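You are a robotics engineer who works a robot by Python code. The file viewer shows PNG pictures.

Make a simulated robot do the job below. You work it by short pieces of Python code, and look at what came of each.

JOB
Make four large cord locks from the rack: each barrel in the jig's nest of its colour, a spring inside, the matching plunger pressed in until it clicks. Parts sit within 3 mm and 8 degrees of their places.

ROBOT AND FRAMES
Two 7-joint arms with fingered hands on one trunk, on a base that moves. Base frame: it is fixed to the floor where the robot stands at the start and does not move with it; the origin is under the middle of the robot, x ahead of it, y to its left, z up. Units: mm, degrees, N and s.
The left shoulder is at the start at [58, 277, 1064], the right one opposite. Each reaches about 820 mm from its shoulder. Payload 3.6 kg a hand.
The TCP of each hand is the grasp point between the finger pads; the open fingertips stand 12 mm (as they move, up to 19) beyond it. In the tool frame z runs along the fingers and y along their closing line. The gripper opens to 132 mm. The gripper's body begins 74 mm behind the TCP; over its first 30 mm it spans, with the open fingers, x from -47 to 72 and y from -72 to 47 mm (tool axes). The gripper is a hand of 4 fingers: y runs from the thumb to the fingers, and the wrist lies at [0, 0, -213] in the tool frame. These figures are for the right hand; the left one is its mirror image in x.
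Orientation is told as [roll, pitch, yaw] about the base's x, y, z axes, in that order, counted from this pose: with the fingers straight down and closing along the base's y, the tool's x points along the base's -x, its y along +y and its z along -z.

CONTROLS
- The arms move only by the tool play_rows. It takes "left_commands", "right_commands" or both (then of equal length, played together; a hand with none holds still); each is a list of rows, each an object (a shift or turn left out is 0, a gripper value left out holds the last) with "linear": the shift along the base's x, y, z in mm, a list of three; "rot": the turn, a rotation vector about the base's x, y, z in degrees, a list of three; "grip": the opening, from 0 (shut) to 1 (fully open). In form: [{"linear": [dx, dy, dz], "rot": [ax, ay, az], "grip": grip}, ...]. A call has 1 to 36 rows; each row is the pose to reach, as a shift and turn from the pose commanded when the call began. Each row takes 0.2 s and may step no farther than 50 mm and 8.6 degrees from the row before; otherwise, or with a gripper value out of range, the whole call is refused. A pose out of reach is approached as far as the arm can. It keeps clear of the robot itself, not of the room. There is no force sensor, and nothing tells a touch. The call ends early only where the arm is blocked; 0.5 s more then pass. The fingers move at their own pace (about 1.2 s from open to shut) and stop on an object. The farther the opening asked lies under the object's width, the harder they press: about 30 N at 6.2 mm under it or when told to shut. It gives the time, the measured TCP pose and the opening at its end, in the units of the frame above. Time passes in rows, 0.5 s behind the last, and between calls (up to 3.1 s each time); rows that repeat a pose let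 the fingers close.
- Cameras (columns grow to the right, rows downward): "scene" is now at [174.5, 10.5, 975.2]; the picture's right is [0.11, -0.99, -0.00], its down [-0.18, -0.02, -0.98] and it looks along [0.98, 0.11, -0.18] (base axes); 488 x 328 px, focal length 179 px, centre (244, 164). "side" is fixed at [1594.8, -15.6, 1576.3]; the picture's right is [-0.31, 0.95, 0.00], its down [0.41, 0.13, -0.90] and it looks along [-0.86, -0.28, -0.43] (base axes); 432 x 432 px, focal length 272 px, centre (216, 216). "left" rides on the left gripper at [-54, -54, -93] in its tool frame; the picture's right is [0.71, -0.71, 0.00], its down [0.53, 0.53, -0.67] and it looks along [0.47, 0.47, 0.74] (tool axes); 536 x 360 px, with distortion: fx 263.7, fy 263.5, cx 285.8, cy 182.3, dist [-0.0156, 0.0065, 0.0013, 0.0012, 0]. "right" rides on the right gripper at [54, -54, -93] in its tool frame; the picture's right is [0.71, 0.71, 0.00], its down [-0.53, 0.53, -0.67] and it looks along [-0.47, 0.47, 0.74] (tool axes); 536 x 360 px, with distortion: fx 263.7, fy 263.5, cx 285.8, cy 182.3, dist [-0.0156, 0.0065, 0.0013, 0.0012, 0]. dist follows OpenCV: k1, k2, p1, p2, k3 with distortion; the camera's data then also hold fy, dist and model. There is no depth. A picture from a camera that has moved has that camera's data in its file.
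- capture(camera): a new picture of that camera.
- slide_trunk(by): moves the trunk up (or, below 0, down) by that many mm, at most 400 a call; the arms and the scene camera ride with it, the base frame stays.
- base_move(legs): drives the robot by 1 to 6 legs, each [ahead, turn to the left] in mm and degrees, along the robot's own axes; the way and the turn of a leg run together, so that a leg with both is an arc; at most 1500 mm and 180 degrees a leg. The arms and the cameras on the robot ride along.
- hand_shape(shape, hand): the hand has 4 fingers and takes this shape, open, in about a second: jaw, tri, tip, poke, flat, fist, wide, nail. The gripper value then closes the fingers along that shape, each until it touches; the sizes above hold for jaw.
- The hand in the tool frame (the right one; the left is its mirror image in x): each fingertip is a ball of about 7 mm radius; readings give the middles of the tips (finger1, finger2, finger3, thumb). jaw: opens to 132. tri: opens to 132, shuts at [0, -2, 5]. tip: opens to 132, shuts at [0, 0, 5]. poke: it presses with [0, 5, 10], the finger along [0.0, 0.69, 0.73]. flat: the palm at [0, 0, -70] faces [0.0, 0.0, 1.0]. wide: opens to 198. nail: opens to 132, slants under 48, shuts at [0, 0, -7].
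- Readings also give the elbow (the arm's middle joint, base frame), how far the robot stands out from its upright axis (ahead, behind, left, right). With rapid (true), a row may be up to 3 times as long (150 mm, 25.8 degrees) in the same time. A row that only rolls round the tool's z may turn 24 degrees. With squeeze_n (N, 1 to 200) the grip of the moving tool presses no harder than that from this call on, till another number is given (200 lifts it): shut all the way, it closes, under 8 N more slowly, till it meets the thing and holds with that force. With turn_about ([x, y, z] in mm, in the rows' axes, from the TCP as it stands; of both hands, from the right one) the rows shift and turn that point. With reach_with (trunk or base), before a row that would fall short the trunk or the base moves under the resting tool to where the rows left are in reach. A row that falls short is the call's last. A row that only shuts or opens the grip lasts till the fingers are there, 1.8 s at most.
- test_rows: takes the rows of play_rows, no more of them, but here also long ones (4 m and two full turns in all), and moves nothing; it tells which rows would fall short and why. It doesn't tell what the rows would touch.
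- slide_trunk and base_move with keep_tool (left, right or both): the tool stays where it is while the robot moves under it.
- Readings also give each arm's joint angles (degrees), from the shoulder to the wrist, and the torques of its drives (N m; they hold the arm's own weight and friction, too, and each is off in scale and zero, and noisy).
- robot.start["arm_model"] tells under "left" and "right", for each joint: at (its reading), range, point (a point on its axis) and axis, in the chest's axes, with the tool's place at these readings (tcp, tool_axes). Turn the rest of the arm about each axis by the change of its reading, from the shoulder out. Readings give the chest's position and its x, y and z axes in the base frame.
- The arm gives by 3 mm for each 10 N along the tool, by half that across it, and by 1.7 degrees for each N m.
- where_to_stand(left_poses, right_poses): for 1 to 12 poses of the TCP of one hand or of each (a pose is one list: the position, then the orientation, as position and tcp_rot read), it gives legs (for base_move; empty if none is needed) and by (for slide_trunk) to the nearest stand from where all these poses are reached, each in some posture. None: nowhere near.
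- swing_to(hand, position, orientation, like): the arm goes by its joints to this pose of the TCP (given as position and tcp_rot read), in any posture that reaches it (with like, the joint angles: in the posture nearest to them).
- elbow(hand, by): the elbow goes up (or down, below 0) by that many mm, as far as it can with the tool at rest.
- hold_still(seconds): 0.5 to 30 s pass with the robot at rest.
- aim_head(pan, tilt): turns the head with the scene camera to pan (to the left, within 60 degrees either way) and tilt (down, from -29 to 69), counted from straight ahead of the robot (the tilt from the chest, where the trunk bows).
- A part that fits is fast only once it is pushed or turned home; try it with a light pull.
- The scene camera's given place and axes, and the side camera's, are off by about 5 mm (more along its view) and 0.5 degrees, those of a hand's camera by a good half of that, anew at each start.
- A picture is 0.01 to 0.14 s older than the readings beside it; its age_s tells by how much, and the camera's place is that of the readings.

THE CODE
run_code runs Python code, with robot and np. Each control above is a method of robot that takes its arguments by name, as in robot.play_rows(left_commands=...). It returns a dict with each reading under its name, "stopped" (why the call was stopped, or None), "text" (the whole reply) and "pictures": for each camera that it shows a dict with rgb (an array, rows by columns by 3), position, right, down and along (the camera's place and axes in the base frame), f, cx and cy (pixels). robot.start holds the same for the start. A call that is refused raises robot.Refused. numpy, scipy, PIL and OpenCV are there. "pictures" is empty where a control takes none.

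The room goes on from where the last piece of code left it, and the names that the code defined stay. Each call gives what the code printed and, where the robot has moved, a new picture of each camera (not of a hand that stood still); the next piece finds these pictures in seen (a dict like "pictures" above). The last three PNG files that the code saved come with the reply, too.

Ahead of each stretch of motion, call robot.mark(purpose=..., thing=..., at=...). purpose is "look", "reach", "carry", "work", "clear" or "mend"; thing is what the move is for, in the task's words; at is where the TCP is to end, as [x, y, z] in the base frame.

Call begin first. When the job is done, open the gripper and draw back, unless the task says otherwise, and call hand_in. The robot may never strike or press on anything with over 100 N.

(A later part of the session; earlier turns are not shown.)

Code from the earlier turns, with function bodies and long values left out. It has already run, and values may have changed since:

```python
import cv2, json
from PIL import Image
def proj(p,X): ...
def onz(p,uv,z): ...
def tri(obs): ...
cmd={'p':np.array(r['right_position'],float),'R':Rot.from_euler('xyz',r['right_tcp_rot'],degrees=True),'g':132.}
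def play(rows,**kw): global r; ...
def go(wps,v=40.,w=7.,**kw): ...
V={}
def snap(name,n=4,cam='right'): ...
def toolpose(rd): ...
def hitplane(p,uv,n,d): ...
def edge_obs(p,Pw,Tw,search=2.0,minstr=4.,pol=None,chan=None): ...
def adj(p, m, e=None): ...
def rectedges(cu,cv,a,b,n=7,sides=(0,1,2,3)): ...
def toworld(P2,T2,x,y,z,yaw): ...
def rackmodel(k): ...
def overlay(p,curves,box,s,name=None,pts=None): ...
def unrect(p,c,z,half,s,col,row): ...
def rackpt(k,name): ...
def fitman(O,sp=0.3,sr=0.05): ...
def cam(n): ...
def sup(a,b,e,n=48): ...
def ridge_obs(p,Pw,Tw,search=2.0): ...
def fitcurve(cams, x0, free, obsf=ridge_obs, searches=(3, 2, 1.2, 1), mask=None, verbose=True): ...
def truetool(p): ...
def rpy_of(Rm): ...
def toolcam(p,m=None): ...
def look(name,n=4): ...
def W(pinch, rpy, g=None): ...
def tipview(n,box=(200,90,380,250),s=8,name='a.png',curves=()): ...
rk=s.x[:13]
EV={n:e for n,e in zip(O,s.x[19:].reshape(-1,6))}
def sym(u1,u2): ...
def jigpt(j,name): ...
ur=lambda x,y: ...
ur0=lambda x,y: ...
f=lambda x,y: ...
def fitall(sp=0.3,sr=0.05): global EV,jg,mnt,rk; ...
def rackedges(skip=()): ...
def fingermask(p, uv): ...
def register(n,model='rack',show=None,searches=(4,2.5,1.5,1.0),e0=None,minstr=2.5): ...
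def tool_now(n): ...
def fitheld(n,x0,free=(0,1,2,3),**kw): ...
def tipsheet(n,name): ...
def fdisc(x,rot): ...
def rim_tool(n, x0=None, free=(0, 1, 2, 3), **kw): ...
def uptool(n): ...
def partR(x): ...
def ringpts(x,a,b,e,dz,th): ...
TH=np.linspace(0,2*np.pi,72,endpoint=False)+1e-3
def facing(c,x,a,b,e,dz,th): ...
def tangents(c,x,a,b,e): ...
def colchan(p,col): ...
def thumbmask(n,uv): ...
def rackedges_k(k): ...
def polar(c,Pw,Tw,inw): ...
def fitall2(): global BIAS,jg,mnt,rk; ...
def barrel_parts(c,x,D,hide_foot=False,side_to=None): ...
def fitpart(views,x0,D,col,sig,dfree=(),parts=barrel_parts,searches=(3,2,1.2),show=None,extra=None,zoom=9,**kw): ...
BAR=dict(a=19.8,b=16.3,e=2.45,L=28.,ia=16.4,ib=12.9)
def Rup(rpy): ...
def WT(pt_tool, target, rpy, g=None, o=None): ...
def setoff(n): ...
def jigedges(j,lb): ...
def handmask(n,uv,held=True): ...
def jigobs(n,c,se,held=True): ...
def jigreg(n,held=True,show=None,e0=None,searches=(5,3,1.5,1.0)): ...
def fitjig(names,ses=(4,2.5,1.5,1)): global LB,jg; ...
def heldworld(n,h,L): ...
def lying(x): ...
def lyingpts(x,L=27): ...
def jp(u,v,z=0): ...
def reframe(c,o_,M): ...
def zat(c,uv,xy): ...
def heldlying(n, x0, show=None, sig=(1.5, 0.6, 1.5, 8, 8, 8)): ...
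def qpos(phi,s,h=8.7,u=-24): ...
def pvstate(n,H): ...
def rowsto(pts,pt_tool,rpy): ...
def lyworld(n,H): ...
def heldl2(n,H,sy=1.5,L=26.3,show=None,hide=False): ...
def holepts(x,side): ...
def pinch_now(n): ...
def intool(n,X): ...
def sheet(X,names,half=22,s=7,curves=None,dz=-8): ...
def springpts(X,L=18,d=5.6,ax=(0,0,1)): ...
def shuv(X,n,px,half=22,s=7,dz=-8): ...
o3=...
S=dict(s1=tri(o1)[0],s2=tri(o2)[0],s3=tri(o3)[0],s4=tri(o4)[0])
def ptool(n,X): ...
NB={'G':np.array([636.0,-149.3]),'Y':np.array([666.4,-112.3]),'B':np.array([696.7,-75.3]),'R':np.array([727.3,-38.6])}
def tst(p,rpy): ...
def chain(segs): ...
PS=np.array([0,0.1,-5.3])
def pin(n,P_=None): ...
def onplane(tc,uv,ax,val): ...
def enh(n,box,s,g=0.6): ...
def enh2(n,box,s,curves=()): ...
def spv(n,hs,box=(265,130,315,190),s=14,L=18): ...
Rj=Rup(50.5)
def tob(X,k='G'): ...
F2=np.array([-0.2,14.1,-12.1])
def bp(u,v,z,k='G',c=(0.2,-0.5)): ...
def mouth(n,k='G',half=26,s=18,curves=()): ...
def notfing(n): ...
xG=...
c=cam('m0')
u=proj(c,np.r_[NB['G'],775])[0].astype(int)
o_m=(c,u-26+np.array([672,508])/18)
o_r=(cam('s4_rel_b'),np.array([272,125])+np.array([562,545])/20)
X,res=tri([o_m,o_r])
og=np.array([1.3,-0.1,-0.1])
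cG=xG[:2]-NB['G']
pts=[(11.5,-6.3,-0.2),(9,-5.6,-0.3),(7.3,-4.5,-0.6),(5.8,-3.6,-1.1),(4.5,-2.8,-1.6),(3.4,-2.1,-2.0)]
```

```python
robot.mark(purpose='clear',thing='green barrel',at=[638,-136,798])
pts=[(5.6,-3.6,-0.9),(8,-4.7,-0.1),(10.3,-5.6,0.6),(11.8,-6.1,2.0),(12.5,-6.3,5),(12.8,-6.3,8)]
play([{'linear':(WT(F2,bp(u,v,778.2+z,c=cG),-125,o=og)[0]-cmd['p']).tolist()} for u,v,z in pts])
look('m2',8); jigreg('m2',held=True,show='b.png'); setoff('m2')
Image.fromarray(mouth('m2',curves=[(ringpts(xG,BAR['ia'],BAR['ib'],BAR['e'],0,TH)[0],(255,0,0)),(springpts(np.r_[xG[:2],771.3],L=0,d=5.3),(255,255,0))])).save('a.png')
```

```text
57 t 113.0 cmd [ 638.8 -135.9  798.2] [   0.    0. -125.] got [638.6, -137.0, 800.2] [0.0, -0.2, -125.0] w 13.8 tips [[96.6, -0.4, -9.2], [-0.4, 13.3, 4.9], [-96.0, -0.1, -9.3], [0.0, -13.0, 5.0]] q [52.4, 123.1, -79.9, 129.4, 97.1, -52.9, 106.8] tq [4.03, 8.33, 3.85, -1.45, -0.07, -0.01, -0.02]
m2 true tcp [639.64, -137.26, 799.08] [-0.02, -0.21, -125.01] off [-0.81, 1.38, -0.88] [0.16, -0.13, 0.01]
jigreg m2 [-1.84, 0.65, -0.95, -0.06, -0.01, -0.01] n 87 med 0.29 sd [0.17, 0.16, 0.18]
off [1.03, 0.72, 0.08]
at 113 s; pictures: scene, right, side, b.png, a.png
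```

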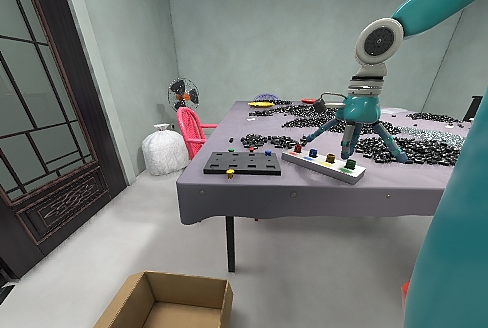

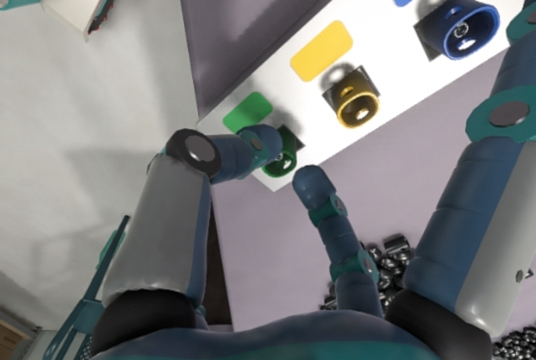

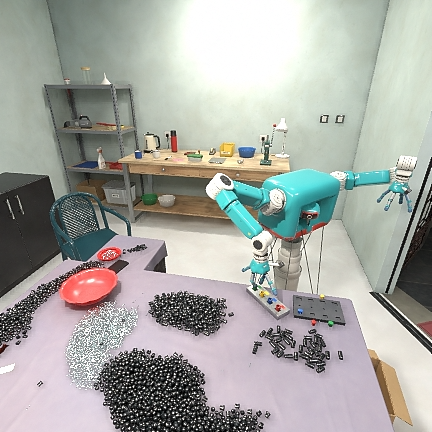

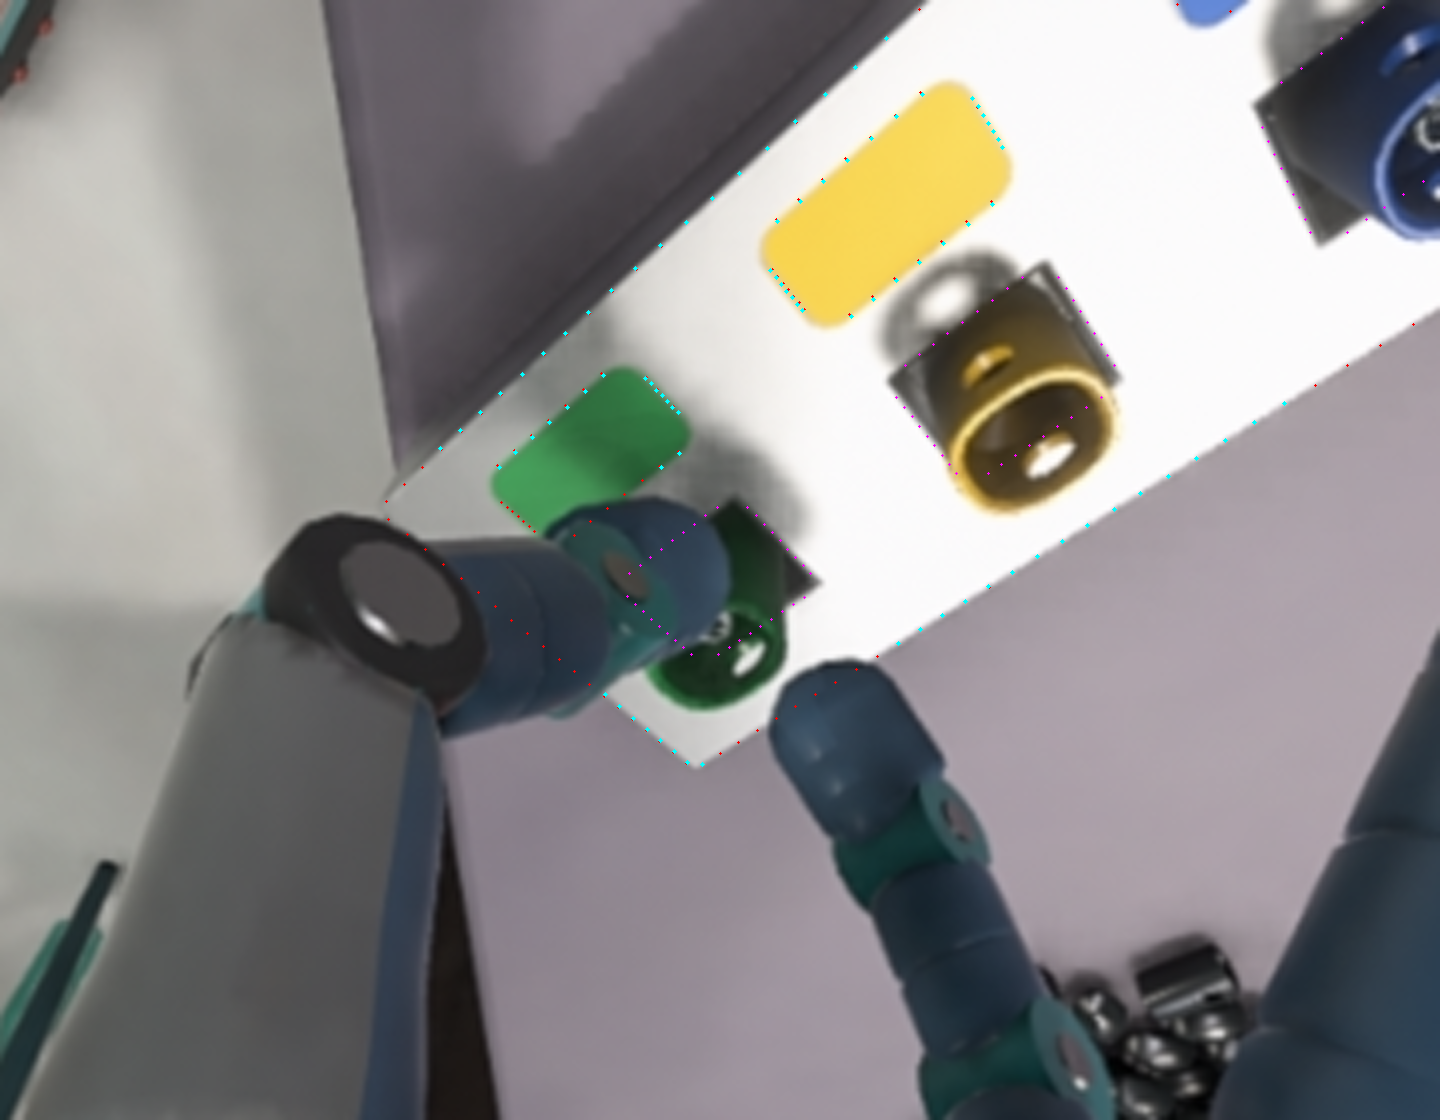

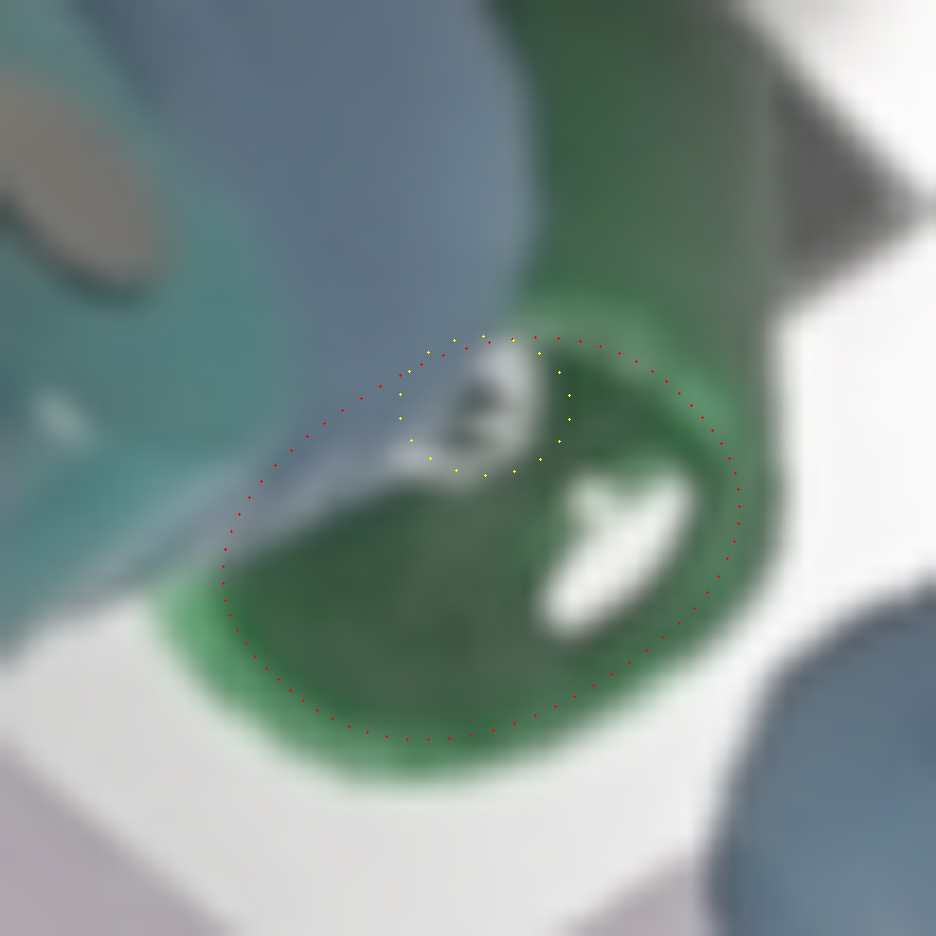

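```python
print(rk)
ed=np.array([np.cos(np.radians(rk[3]-90)),np.sin(np.radians(rk[3]-90))])   # outward normal of the rack's far edge
print('spring to edge',(S['s3'][:2]-rk[:2])@ed, rk[4:])
robot.mark(purpose='reach',thing='spring',at=[723,123,764])
o=np.array([0.8,0.0,0.4]); t3=S['s3'][:2]+0.7*ed
rows=chain([([WT(PS,[655,-95,800],-133,o=o),WT(PS,[716,100,784],-171,o=o),WT(PS,[*t3,776],-174,o=o)],34,6.5),
            ([WT(PS,[*t3,769.5],-174,o=o)],7,6)])
print(len(rows)); print(robot.test_rows(right_commands=rows)['text'])
```

```text
[659.8 115.7 753.   96.  191.9 119.2  48.1  39.9  17.1  13.8  22.   18.8
   7.2]
spring to edge 63.0907237049033 [191.9 119.2  48.1  39.9  17.1  13.8  22.   18.8   7.2]
14
every row is in reach
right fingertips at the last pose, as now bent (base frame): [[819.0, 133.0, 784.0], [725.0, 110.0, 771.0], [629.0, 113.0, 785.0], [723.0, 136.0, 771.0]]
at 113 s; pictures: scene, side
```

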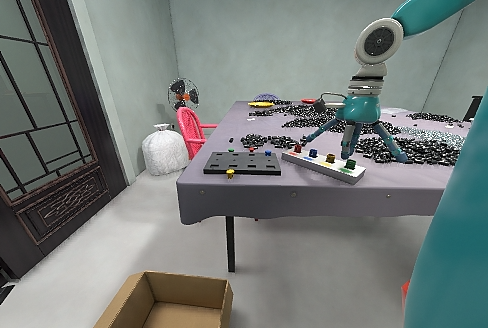

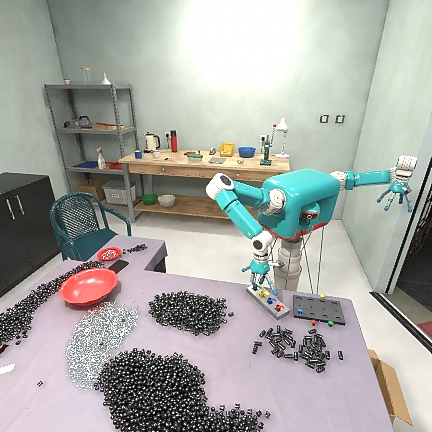

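```python
play(rows)
look('s3_pre',8); register('s3_pre',show='a.png'); print(pin('s3_pre'),S['s3']); setoff('s3_pre')
ea=np.array([-ed[1],ed[0]])
edge=np.array([np.r_[rk[:2]+rk[5]/2*ed+s*ea,rk[2]] for s in np.arange(-40,50,1.0)])
tipview('s3_pre',name='b.png',curves=[(springpts(np.r_[S['s3'][:2],758.2],L=18.2,d=5.3),(255,255,0)),(edge,(255,0,0))])
```

```text
58 t 116.0 cmd [723.9 123.3 775.2] [   0.    0. -174.] got [723.9, 123.0, 775.6] [0.2, -0.1, -174.1] w 13.8 tips [[96.6, -0.4, -9.2], [-0.4, 13.3, 4.9], [-96.0, -0.1, -9.3], [0.0, -13.0, 5.0]] q [67.5, 72.9, -70.7, 85.2, 91.0, -77.8, 163.9] tq [16.15, 8.05, 5.45, -0.89, -0.17, 0.07, -0.11]
s3_pre true tcp [724.17, 122.5, 773.73] [0.21, -0.24, -173.92] off [-0.24, 0.8, 1.47] [0.24, -0.22, -0.08]
reg s3_pre [-0.71, 0.34, 0.6, -0.06, 0.06, -0.11] n 122 med 0.19 sd [0.1, 0.14, 0.18]
[723.5 122.7 769. ] [722.4 123.1 758.9]
off [0.46, 0.46, 0.87]
at 116 s; pictures: scene, right, side, a.png, b.png
```

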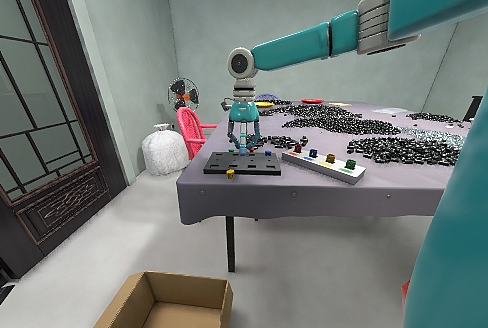

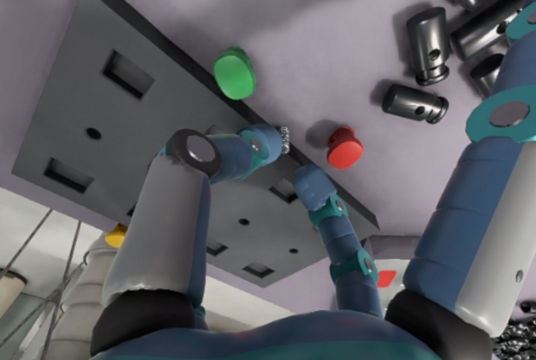

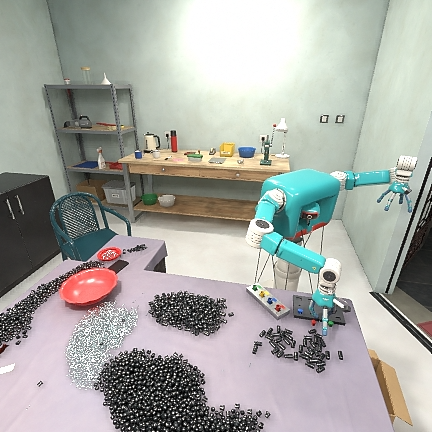

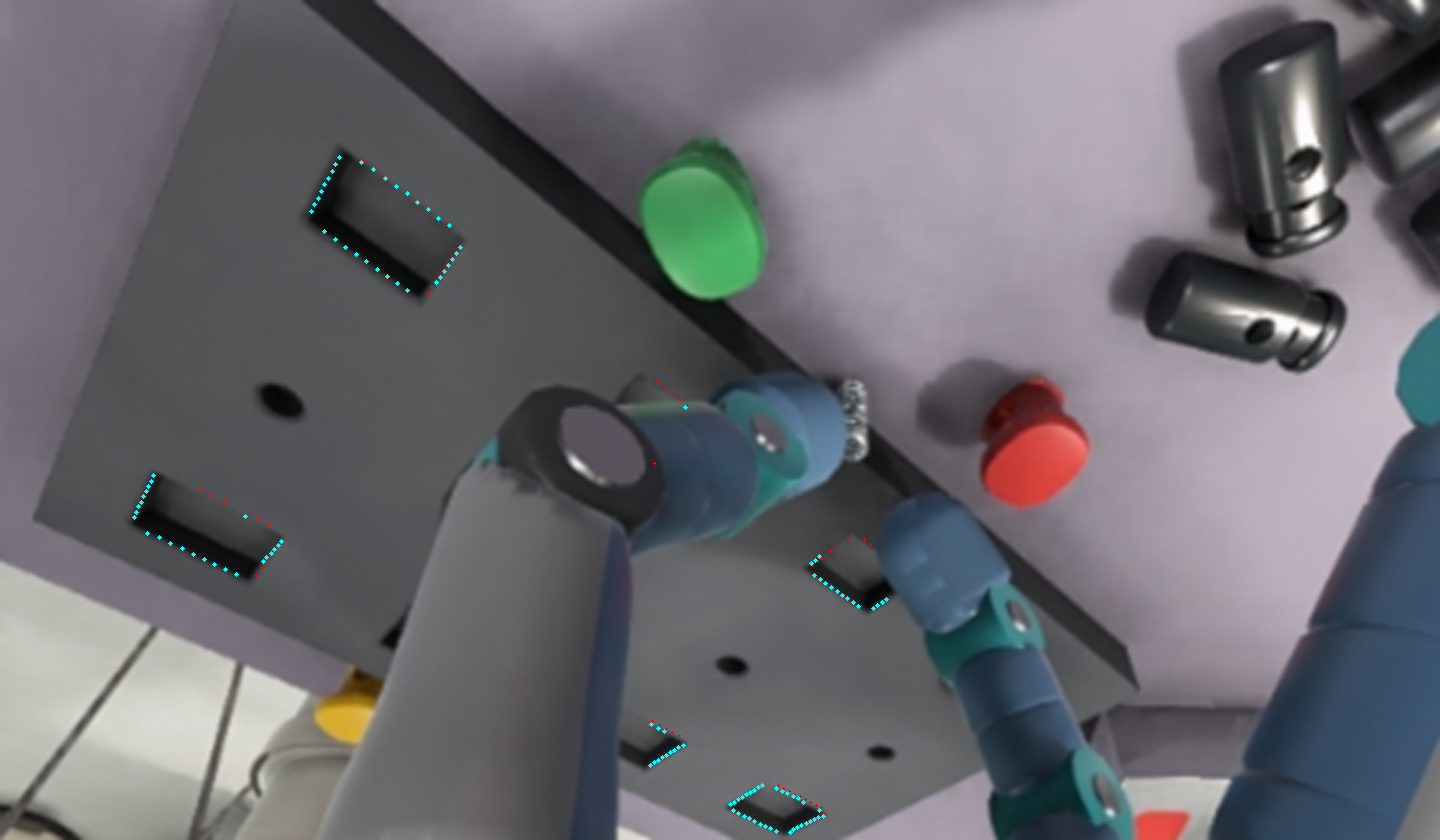

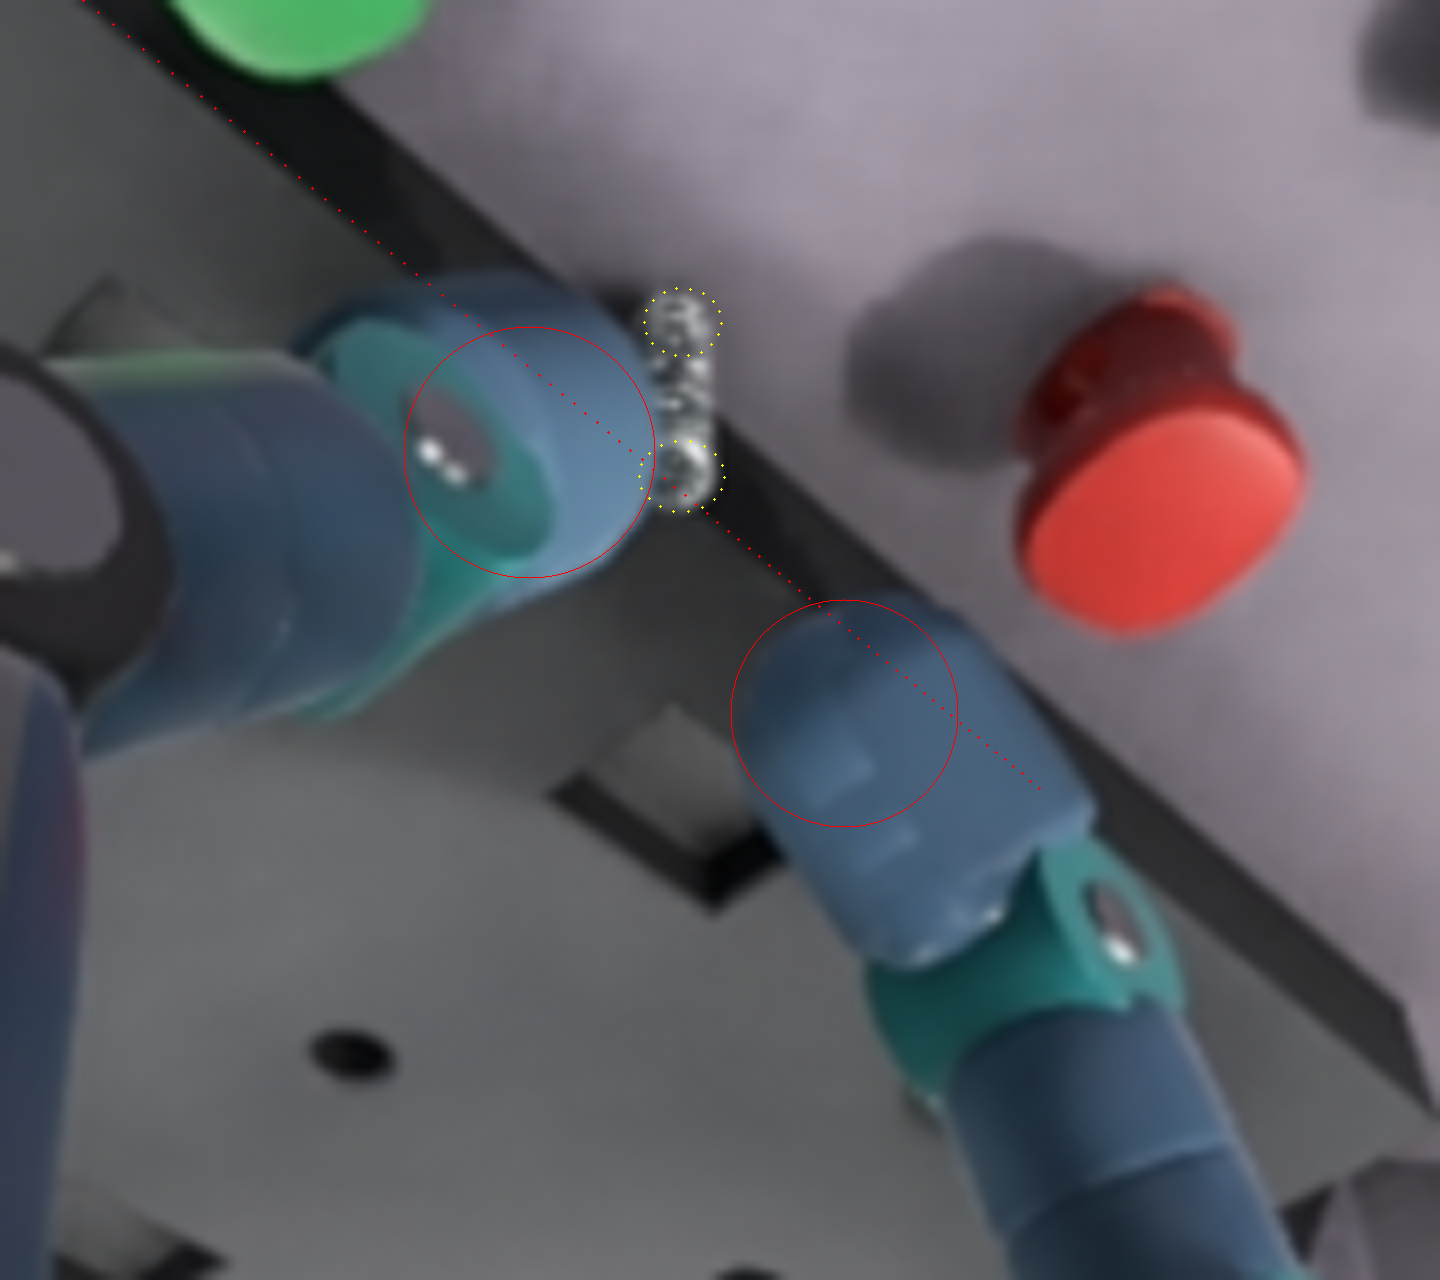

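```python
X,res=tri(o3+[(cam('s3_pre'),np.array([200,90])+np.array([677,476])/8)]); print(X,res)
S['s3']=np.array([722.2,123.25,758.3]); t3=S['s3'][:2]+0.7*ed
o=np.array([0.6,0.2,0.7])
go([WT(PS,[*t3,759.2],-174,o=o)],v=5)
look('s3_at',8); register('s3_at'); print(pin('s3_at'),t3); setoff('s3_at')
print('spring in tool',ptool('s3_at',S['s3']))
tipview('s3_at',name='b.png',curves=[(springpts(S['s3'],L=18.2,d=5.3),(255,255,0)),(edge,(255,0,0))])
```

```text
[722.5 123.3 758.7] [array([-0.1, -0.2]), array([ 0.3, -0.4]), array([-0.2,  0.7]), array([ 0.9, -0.9]), array([ 0.3, -0.5]), array([0.5, 0.4])]
59 t 117.2 cmd [723.5 123.6 765.2] [   0.    0. -174.] got [723.3, 122.6, 765.7] [0.2, -0.1, -174.0] w 13.8 tips [[96.6, -0.4, -9.2], [-0.4, 13.3, 4.9], [-96.0, -0.1, -9.3], [0.0, -13.0, 5.0]] q [66.7, 72.1, -70.9, 84.5, 90.3, -76.8, 163.7] tq [16.56, 7.91, 5.37, -0.7, -0.13, 0.07, -0.03]
s3_at true tcp [724.46, 123.43, 764.41] [0.27, -0.06, -174.03] off [-0.97, 0.19, 0.79] [0.28, -0.03, 0.03]
reg s3_at [-0.75, 0.3, -0.38, 0.04, 0.12, -0.02] n 117 med 0.13 sd [0.09, 0.12, 0.15]
[723.7 123.6 758.7] [722.9 123.3]
off [-0.22, -0.1, 1.17]
spring in tool [ 1.5  0.3 -5.7]
at 117 s; pictures: scene, right, side, b.png
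```

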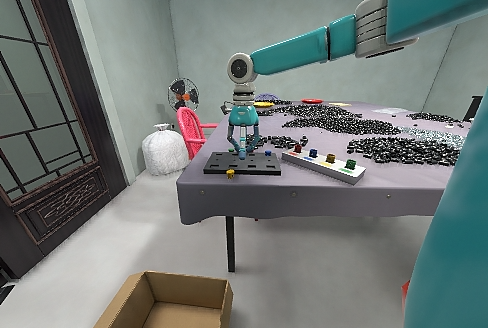

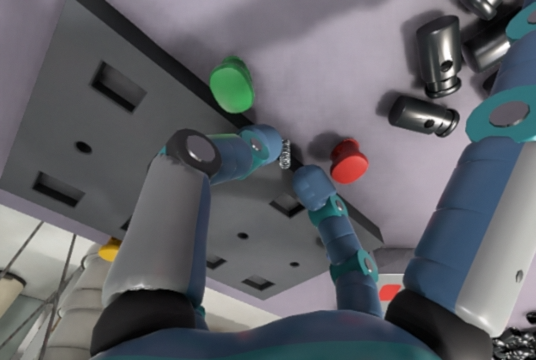

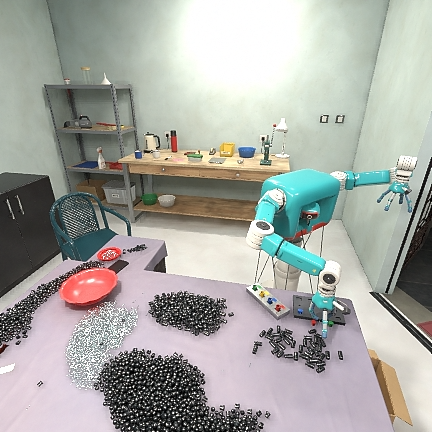

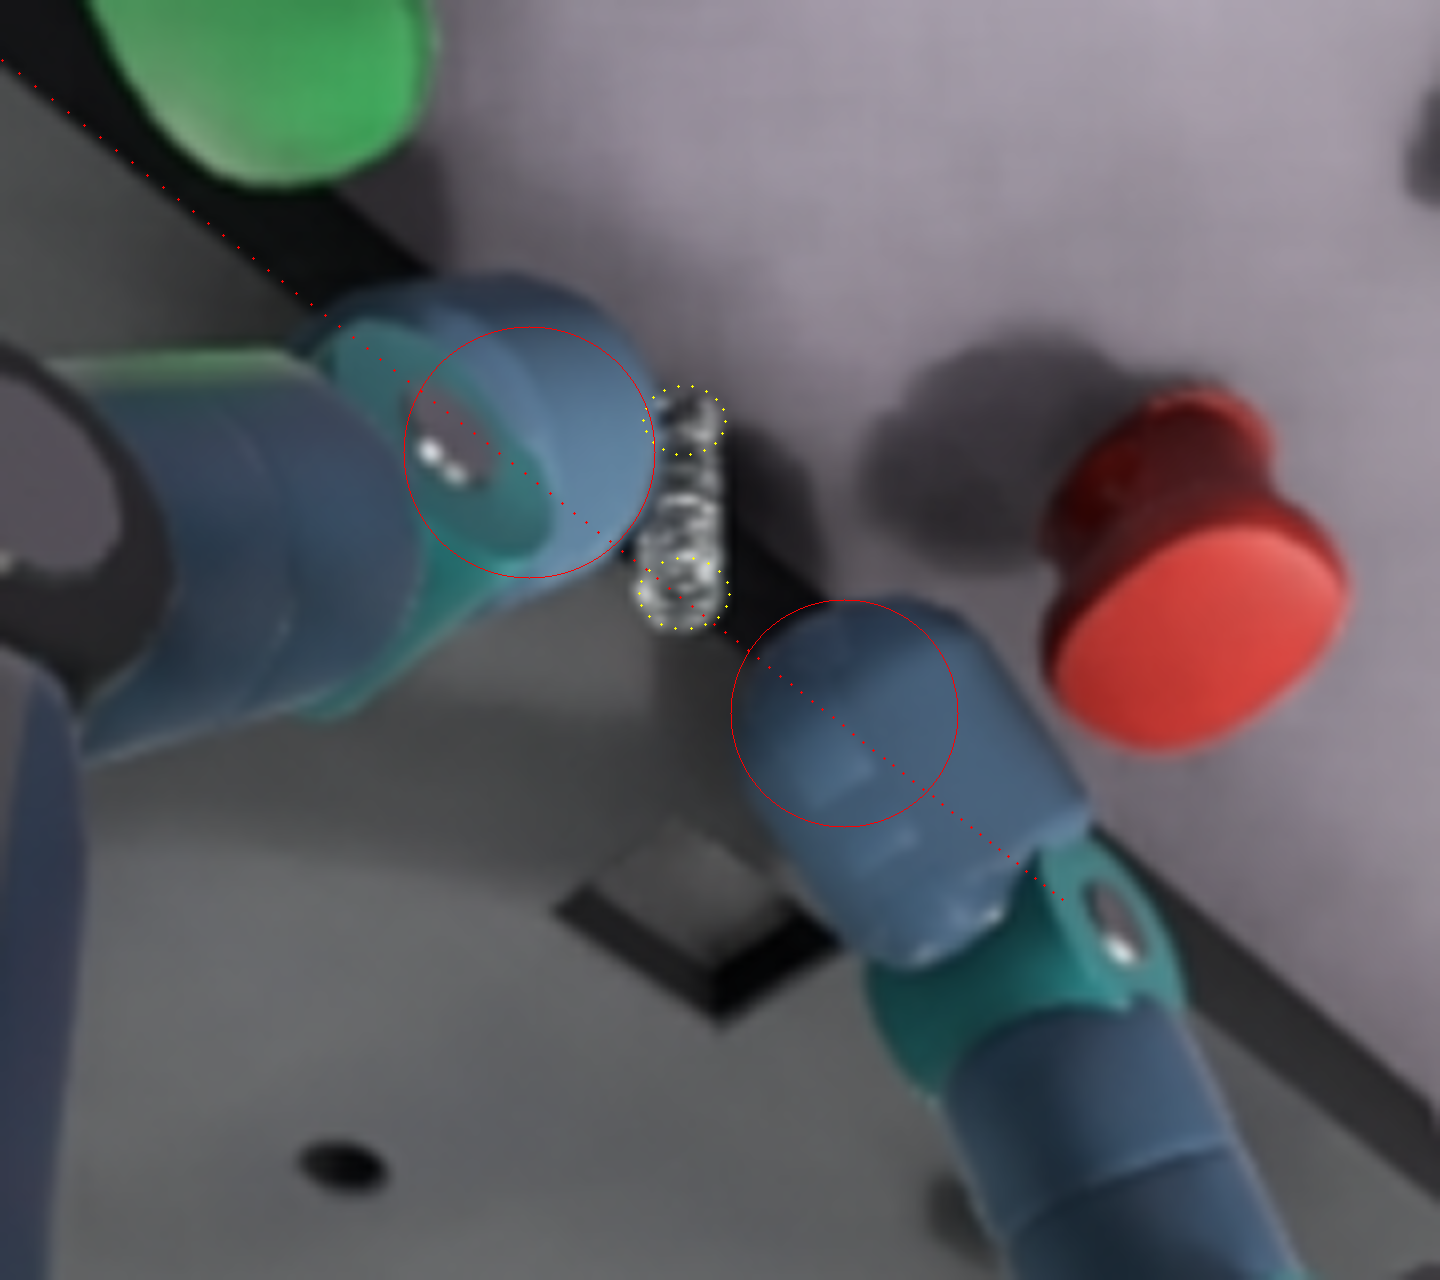

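```python
d=[-1.0,-0.3,-0.6]
play([{'linear':d}])
look('s3_at2',8); register('s3_at2'); print(pin('s3_at2'),t3); setoff('s3_at2')
print('spring in tool',ptool('s3_at2',S['s3']))
h3=ptool('s3_at2',S['s3'])
Image.fromarray(np.hstack([spv('s3_at2',h3),spv('s3_at',ptool('s3_at',S['s3']))])).save('a.png')
```

```text
60 t 117.8 cmd [722.5 123.3 764.6] [   0.    0. -174.] got [722.5, 125.6, 765.6] [0.2, 0.0, -174.1] w 13.6 tips [[96.6, -0.4, -9.2], [-0.4, 13.3, 4.9], [-96.0, -0.1, -9.3], [0.0, -13.0, 5.0]] q [66.7, 72.1, -70.9, 84.8, 90.2, -76.8, 164.1] tq [16.52, 7.19, 5.37, 0.24, 0.26, -0.14, -0.06]
s3_at2 true tcp [722.56, 123.95, 764.49] [0.2, -0.1, -174.05] off [-0.07, -0.63, 0.11] [0.21, -0.08, 0.05]
reg s3_at2 [0.34, 0.21, -0.68, -0.03, 0.07, -0.02] n 121 med 0.17 sd [0.09, 0.12, 0.15]
[722.9 124.  758.5] [722.9 123.3]
off [-0.41, -0.84, 0.79]
spring in tool [ 0.8  0.8 -5.5]
at 118 s; pictures: scene, side, a.png
```

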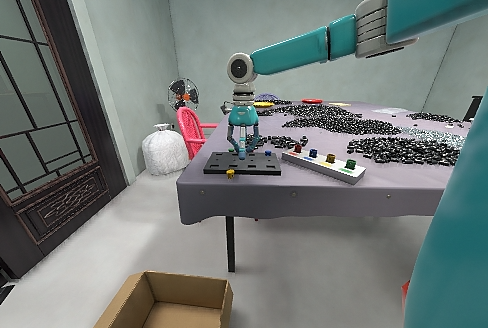

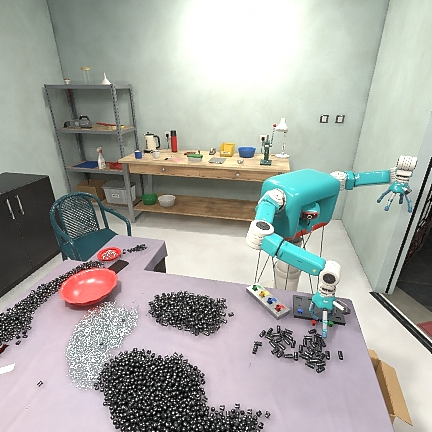

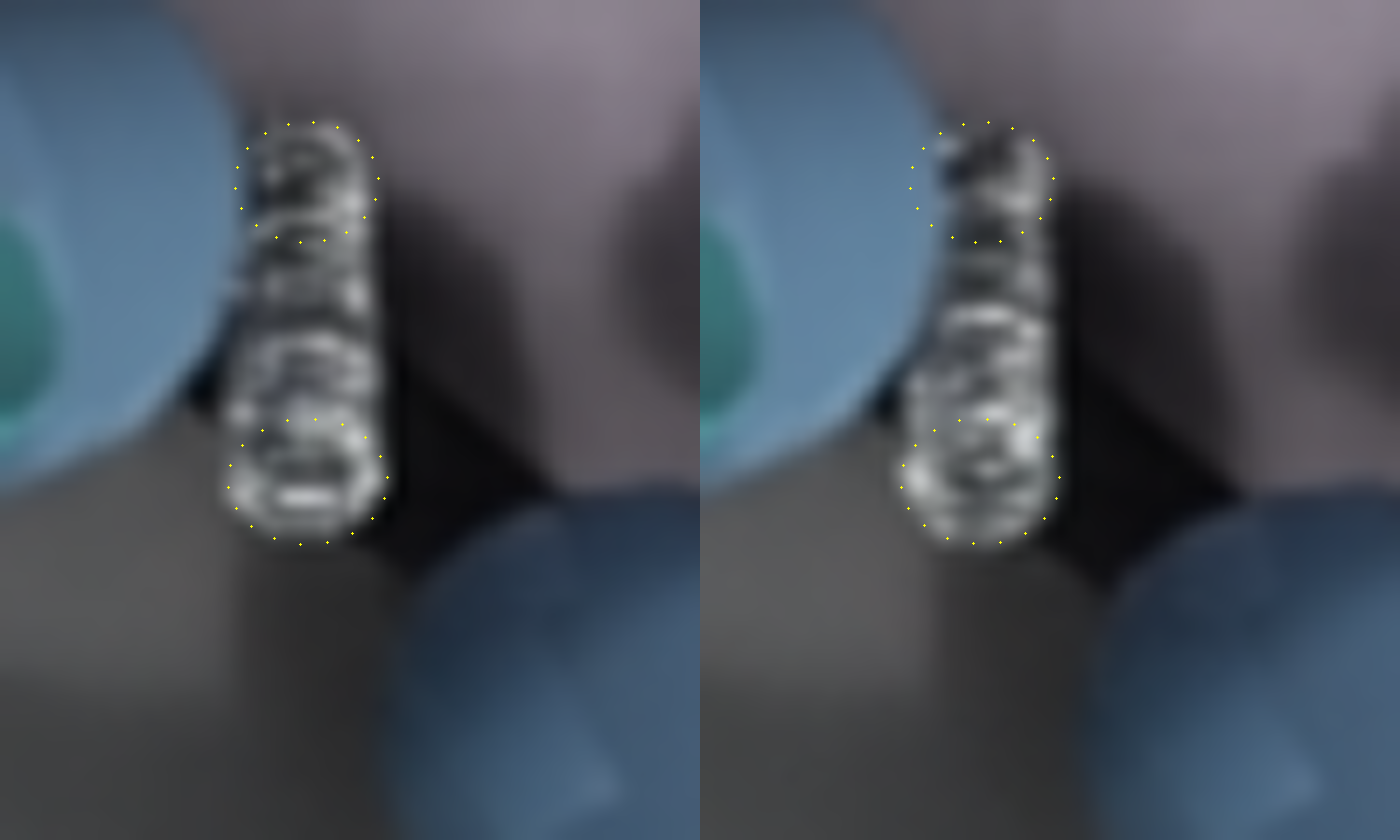

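```python
d=[0.0,-0.3,0.6]
play([{'linear':d},{'linear':d,'grip':0.0}],squeeze_n=2.5)
look('s3_grip',8); register('s3_grip'); print(pin('s3_grip'),t3); setoff('s3_grip')
h3=ptool('s3_grip',S['s3']); print('spring in tool',h3)
Image.fromarray(np.hstack([spv('s3_grip',h3),spv('s4_grip',h3)])).save('a.png')
```

```text
61 t 118.7 cmd [722.5 123.  765.2] [   0.    0. -174.] got [723.6, 121.7, 766.6] [0.2, -0.1, -174.1] w 5.7 tips [[96.6, -0.4, -9.2], [0.4, 7.6, 5.7], [-96.0, -0.1, -9.3], [-0.2, -11.3, 5.1]] q [66.7, 72.3, -70.8, 85.0, 90.3, -76.9, 164.0] tq [16.17, 7.13, 5.62, 0.26, 0.3, 0.03, -0.07]
s3_grip true tcp [722.92, 122.34, 764.4] [0.15, -0.06, -174.05] off [-0.43, 0.69, 0.8] [0.16, -0.05, 0.05]
reg s3_grip [0.19, 0.65, 0.51, -0.08, 0.1, -0.02] n 112 med 0.13 sd [0.09, 0.12, 0.14]
[723.1 122.9 759.6] [722.9 123.3]
off [-0.62, 0.04, 0.28]
spring in tool [ 0.9 -0.4 -6.6]
at 119 s; pictures: scene, right, side, a.png
```

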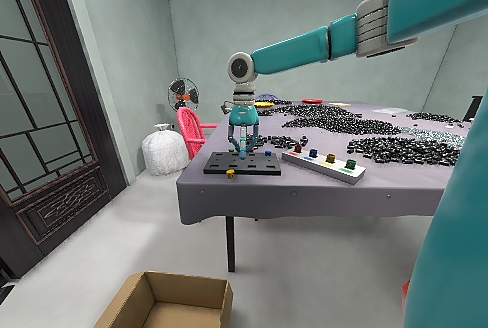

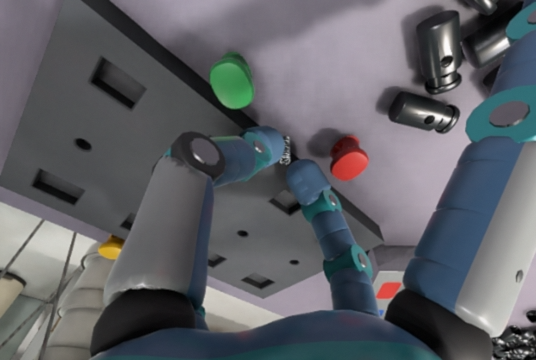

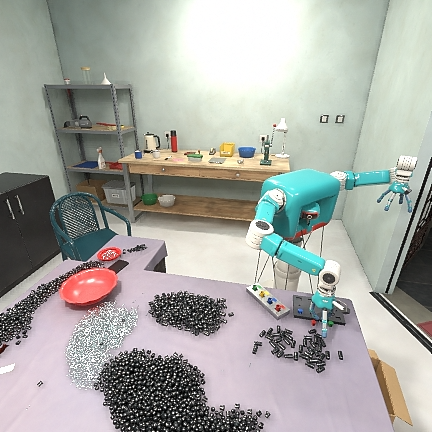

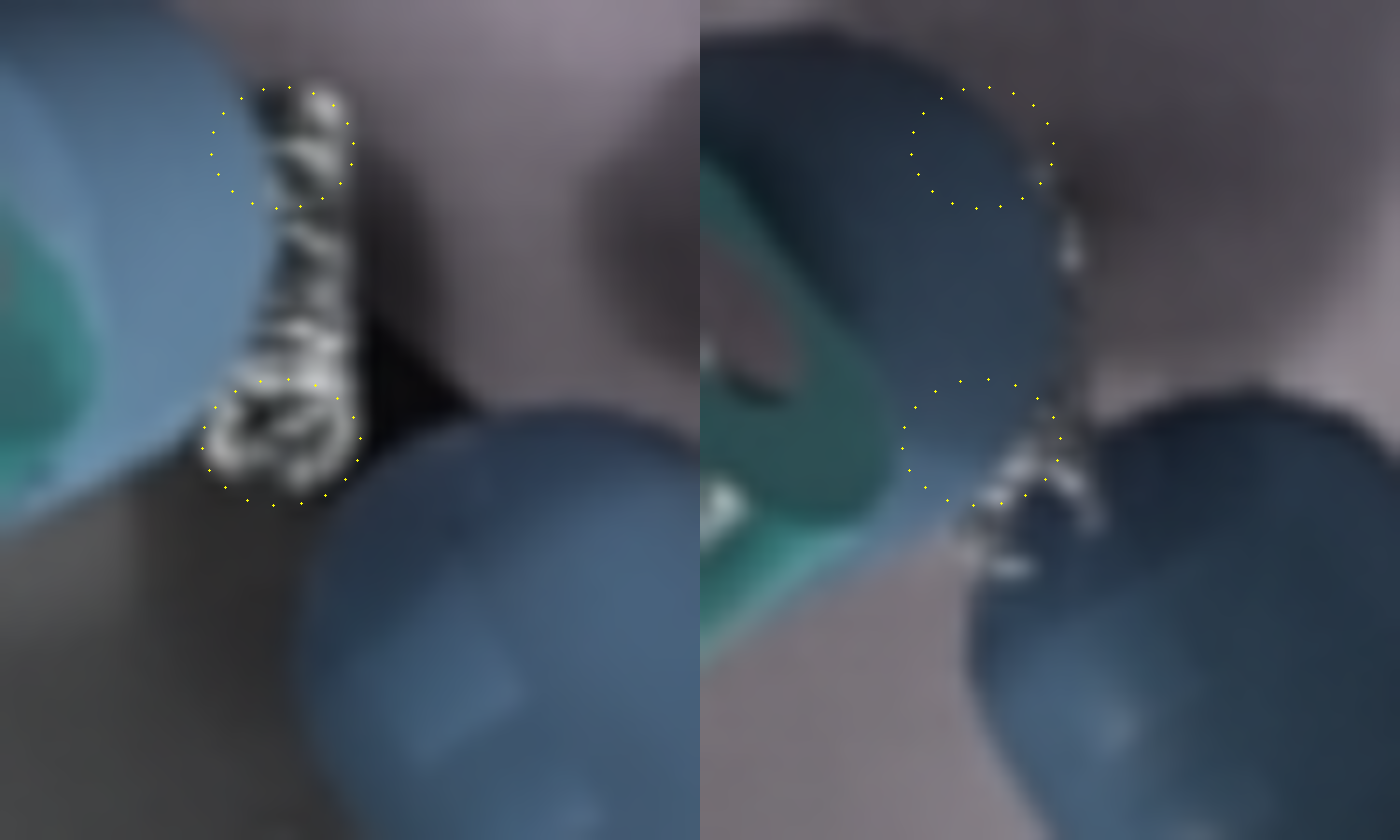

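```python
play([{'grip':0.0},{'grip':0.0}])
look('s3_grip2',8); register('s3_grip2'); print(pin('s3_grip2'),t3); setoff('s3_grip2')
h3=ptool('s3_grip2',S['s3']); print('spring in tool',h3)
Image.fromarray(np.hstack([spv('s3_grip2',h3),spv('s3_grip',h3)])).save('a.png')
```

```text
62 t 119.6 cmd [722.5 123.  765.2] [   0.    0. -174.] got [723.5, 122.1, 766.4] [0.2, -0.1, -174.1] w 2.2 tips [[89.2, 0.1, -3.2], [-0.4, 3.2, 3.4], [-89.7, -0.2, -3.8], [0.2, -9.0, 5.6]] q [66.7, 72.3, -70.8, 85.0, 90.3, -76.9, 164.0] tq [16.36, 7.23, 5.25, 0.03, 0.18, -0.28, -0.02]
s3_grip2 true tcp [722.76, 122.8, 764.29] [0.12, -0.08, -174.07] off [-0.28, 0.22, 0.91] [0.13, -0.06, 0.07]
reg s3_grip2 [0.25, 0.47, 0.51, -0.05, 0.09, -0.03] n 114 med 0.15 sd [0.09, 0.12, 0.16]
[723.  123.2 759.5] [722.9 123.3]
off [-0.53, -0.24, 0.4]
spring in tool [ 0.8 -0.1 -6.5]
at 120 s; pictures: scene, right, side, a.png
```

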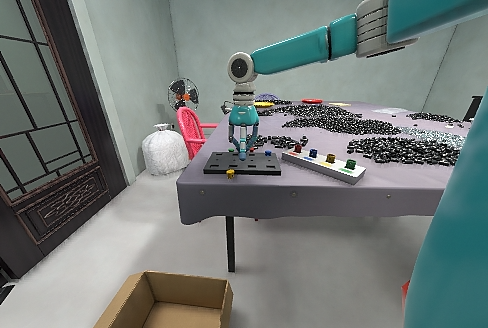

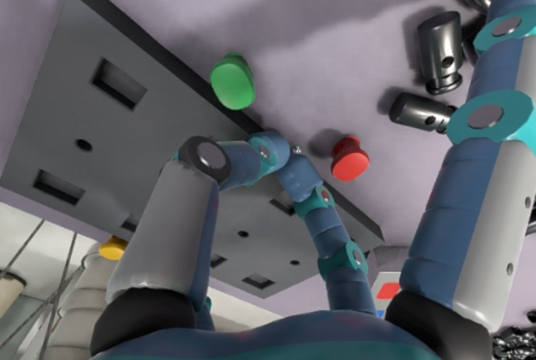

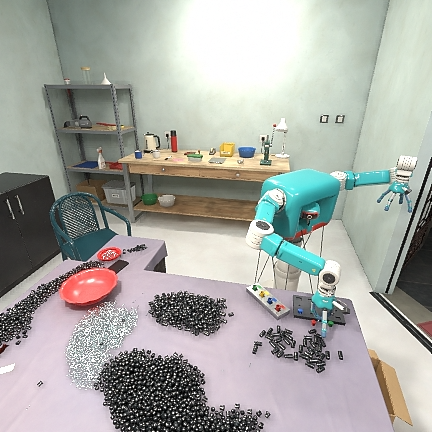

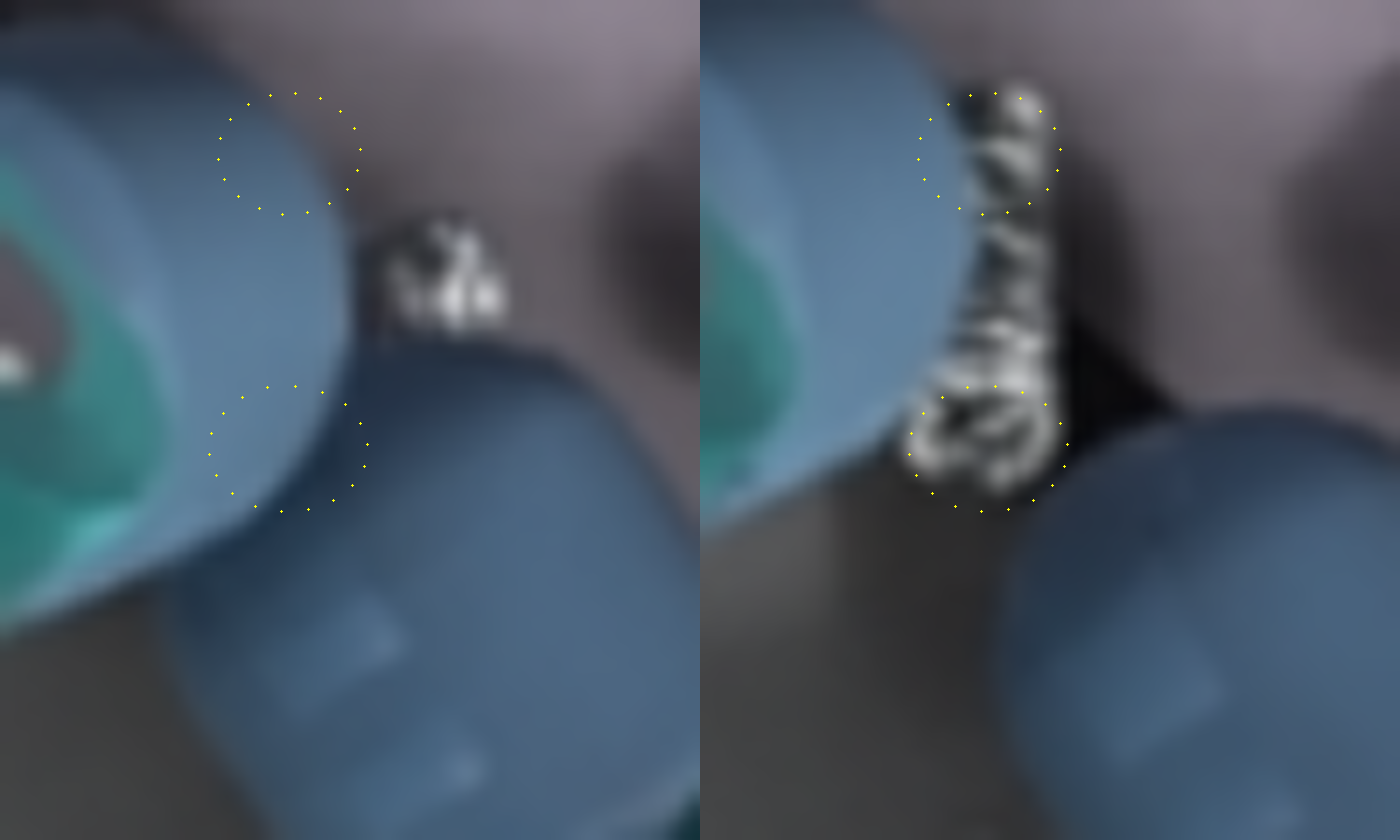

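```python
snap('s3_g3',40); EV['s3_g3']=EV['s3_grip2']
ims=[robot.capture(camera='right')['pictures']['right']['rgb'].astype(float) for i in range(24)]
av=np.mean(ims,0)
sub=av[135:170,280:312]; g=np.clip((sub-sub.min())/(160-sub.min()),0,1)**0.55*255
a=cv2.resize(g.astype(np.uint8),None,fx=26,fy=26,interpolation=cv2.INTER_CUBIC)
Image.fromarray(a).save('a.png')
c=cam('s3_g3'); uv=np.array([265,130])+np.array([447,280])/14
for z in (740,741.2,742.6,746,750): print(z,onz(c,uv,z),ptool('s3_g3',onz(c,uv,z)))
snap('sd3',16,'side'); snap('sc3',16,'scene')
us=proj(V['sd3'],S['s3'])[0].astype(int); uc=proj(V['sc3'],S['s3'])[0].astype(int)
Image.fromarray(np.hstack([overlay(V['sd3'],[],(us[0]-20,us[1]-20,us[0]+20,us[1]+20),18),overlay(V['sc3'],[],(uc[0]-20,uc[1]-20,uc[0]+20,uc[1]+20),18)])).save('b.png')
```

```text
740 [722.9 114.7 740. ] [  0.9   8.4 -24.8]
741.2 [723.4 115.4 741.2] [  0.4   7.8 -23.6]
742.6 [724.  116.2 742.6] [ -0.3   7.1 -22.2]
746 [725.3 118.2 746. ] [ -1.8   5.3 -18.8]
750 [726.9 120.5 750. ] [ -3.6   3.1 -14.8]
at 120 s; pictures: a.png, b.png
```

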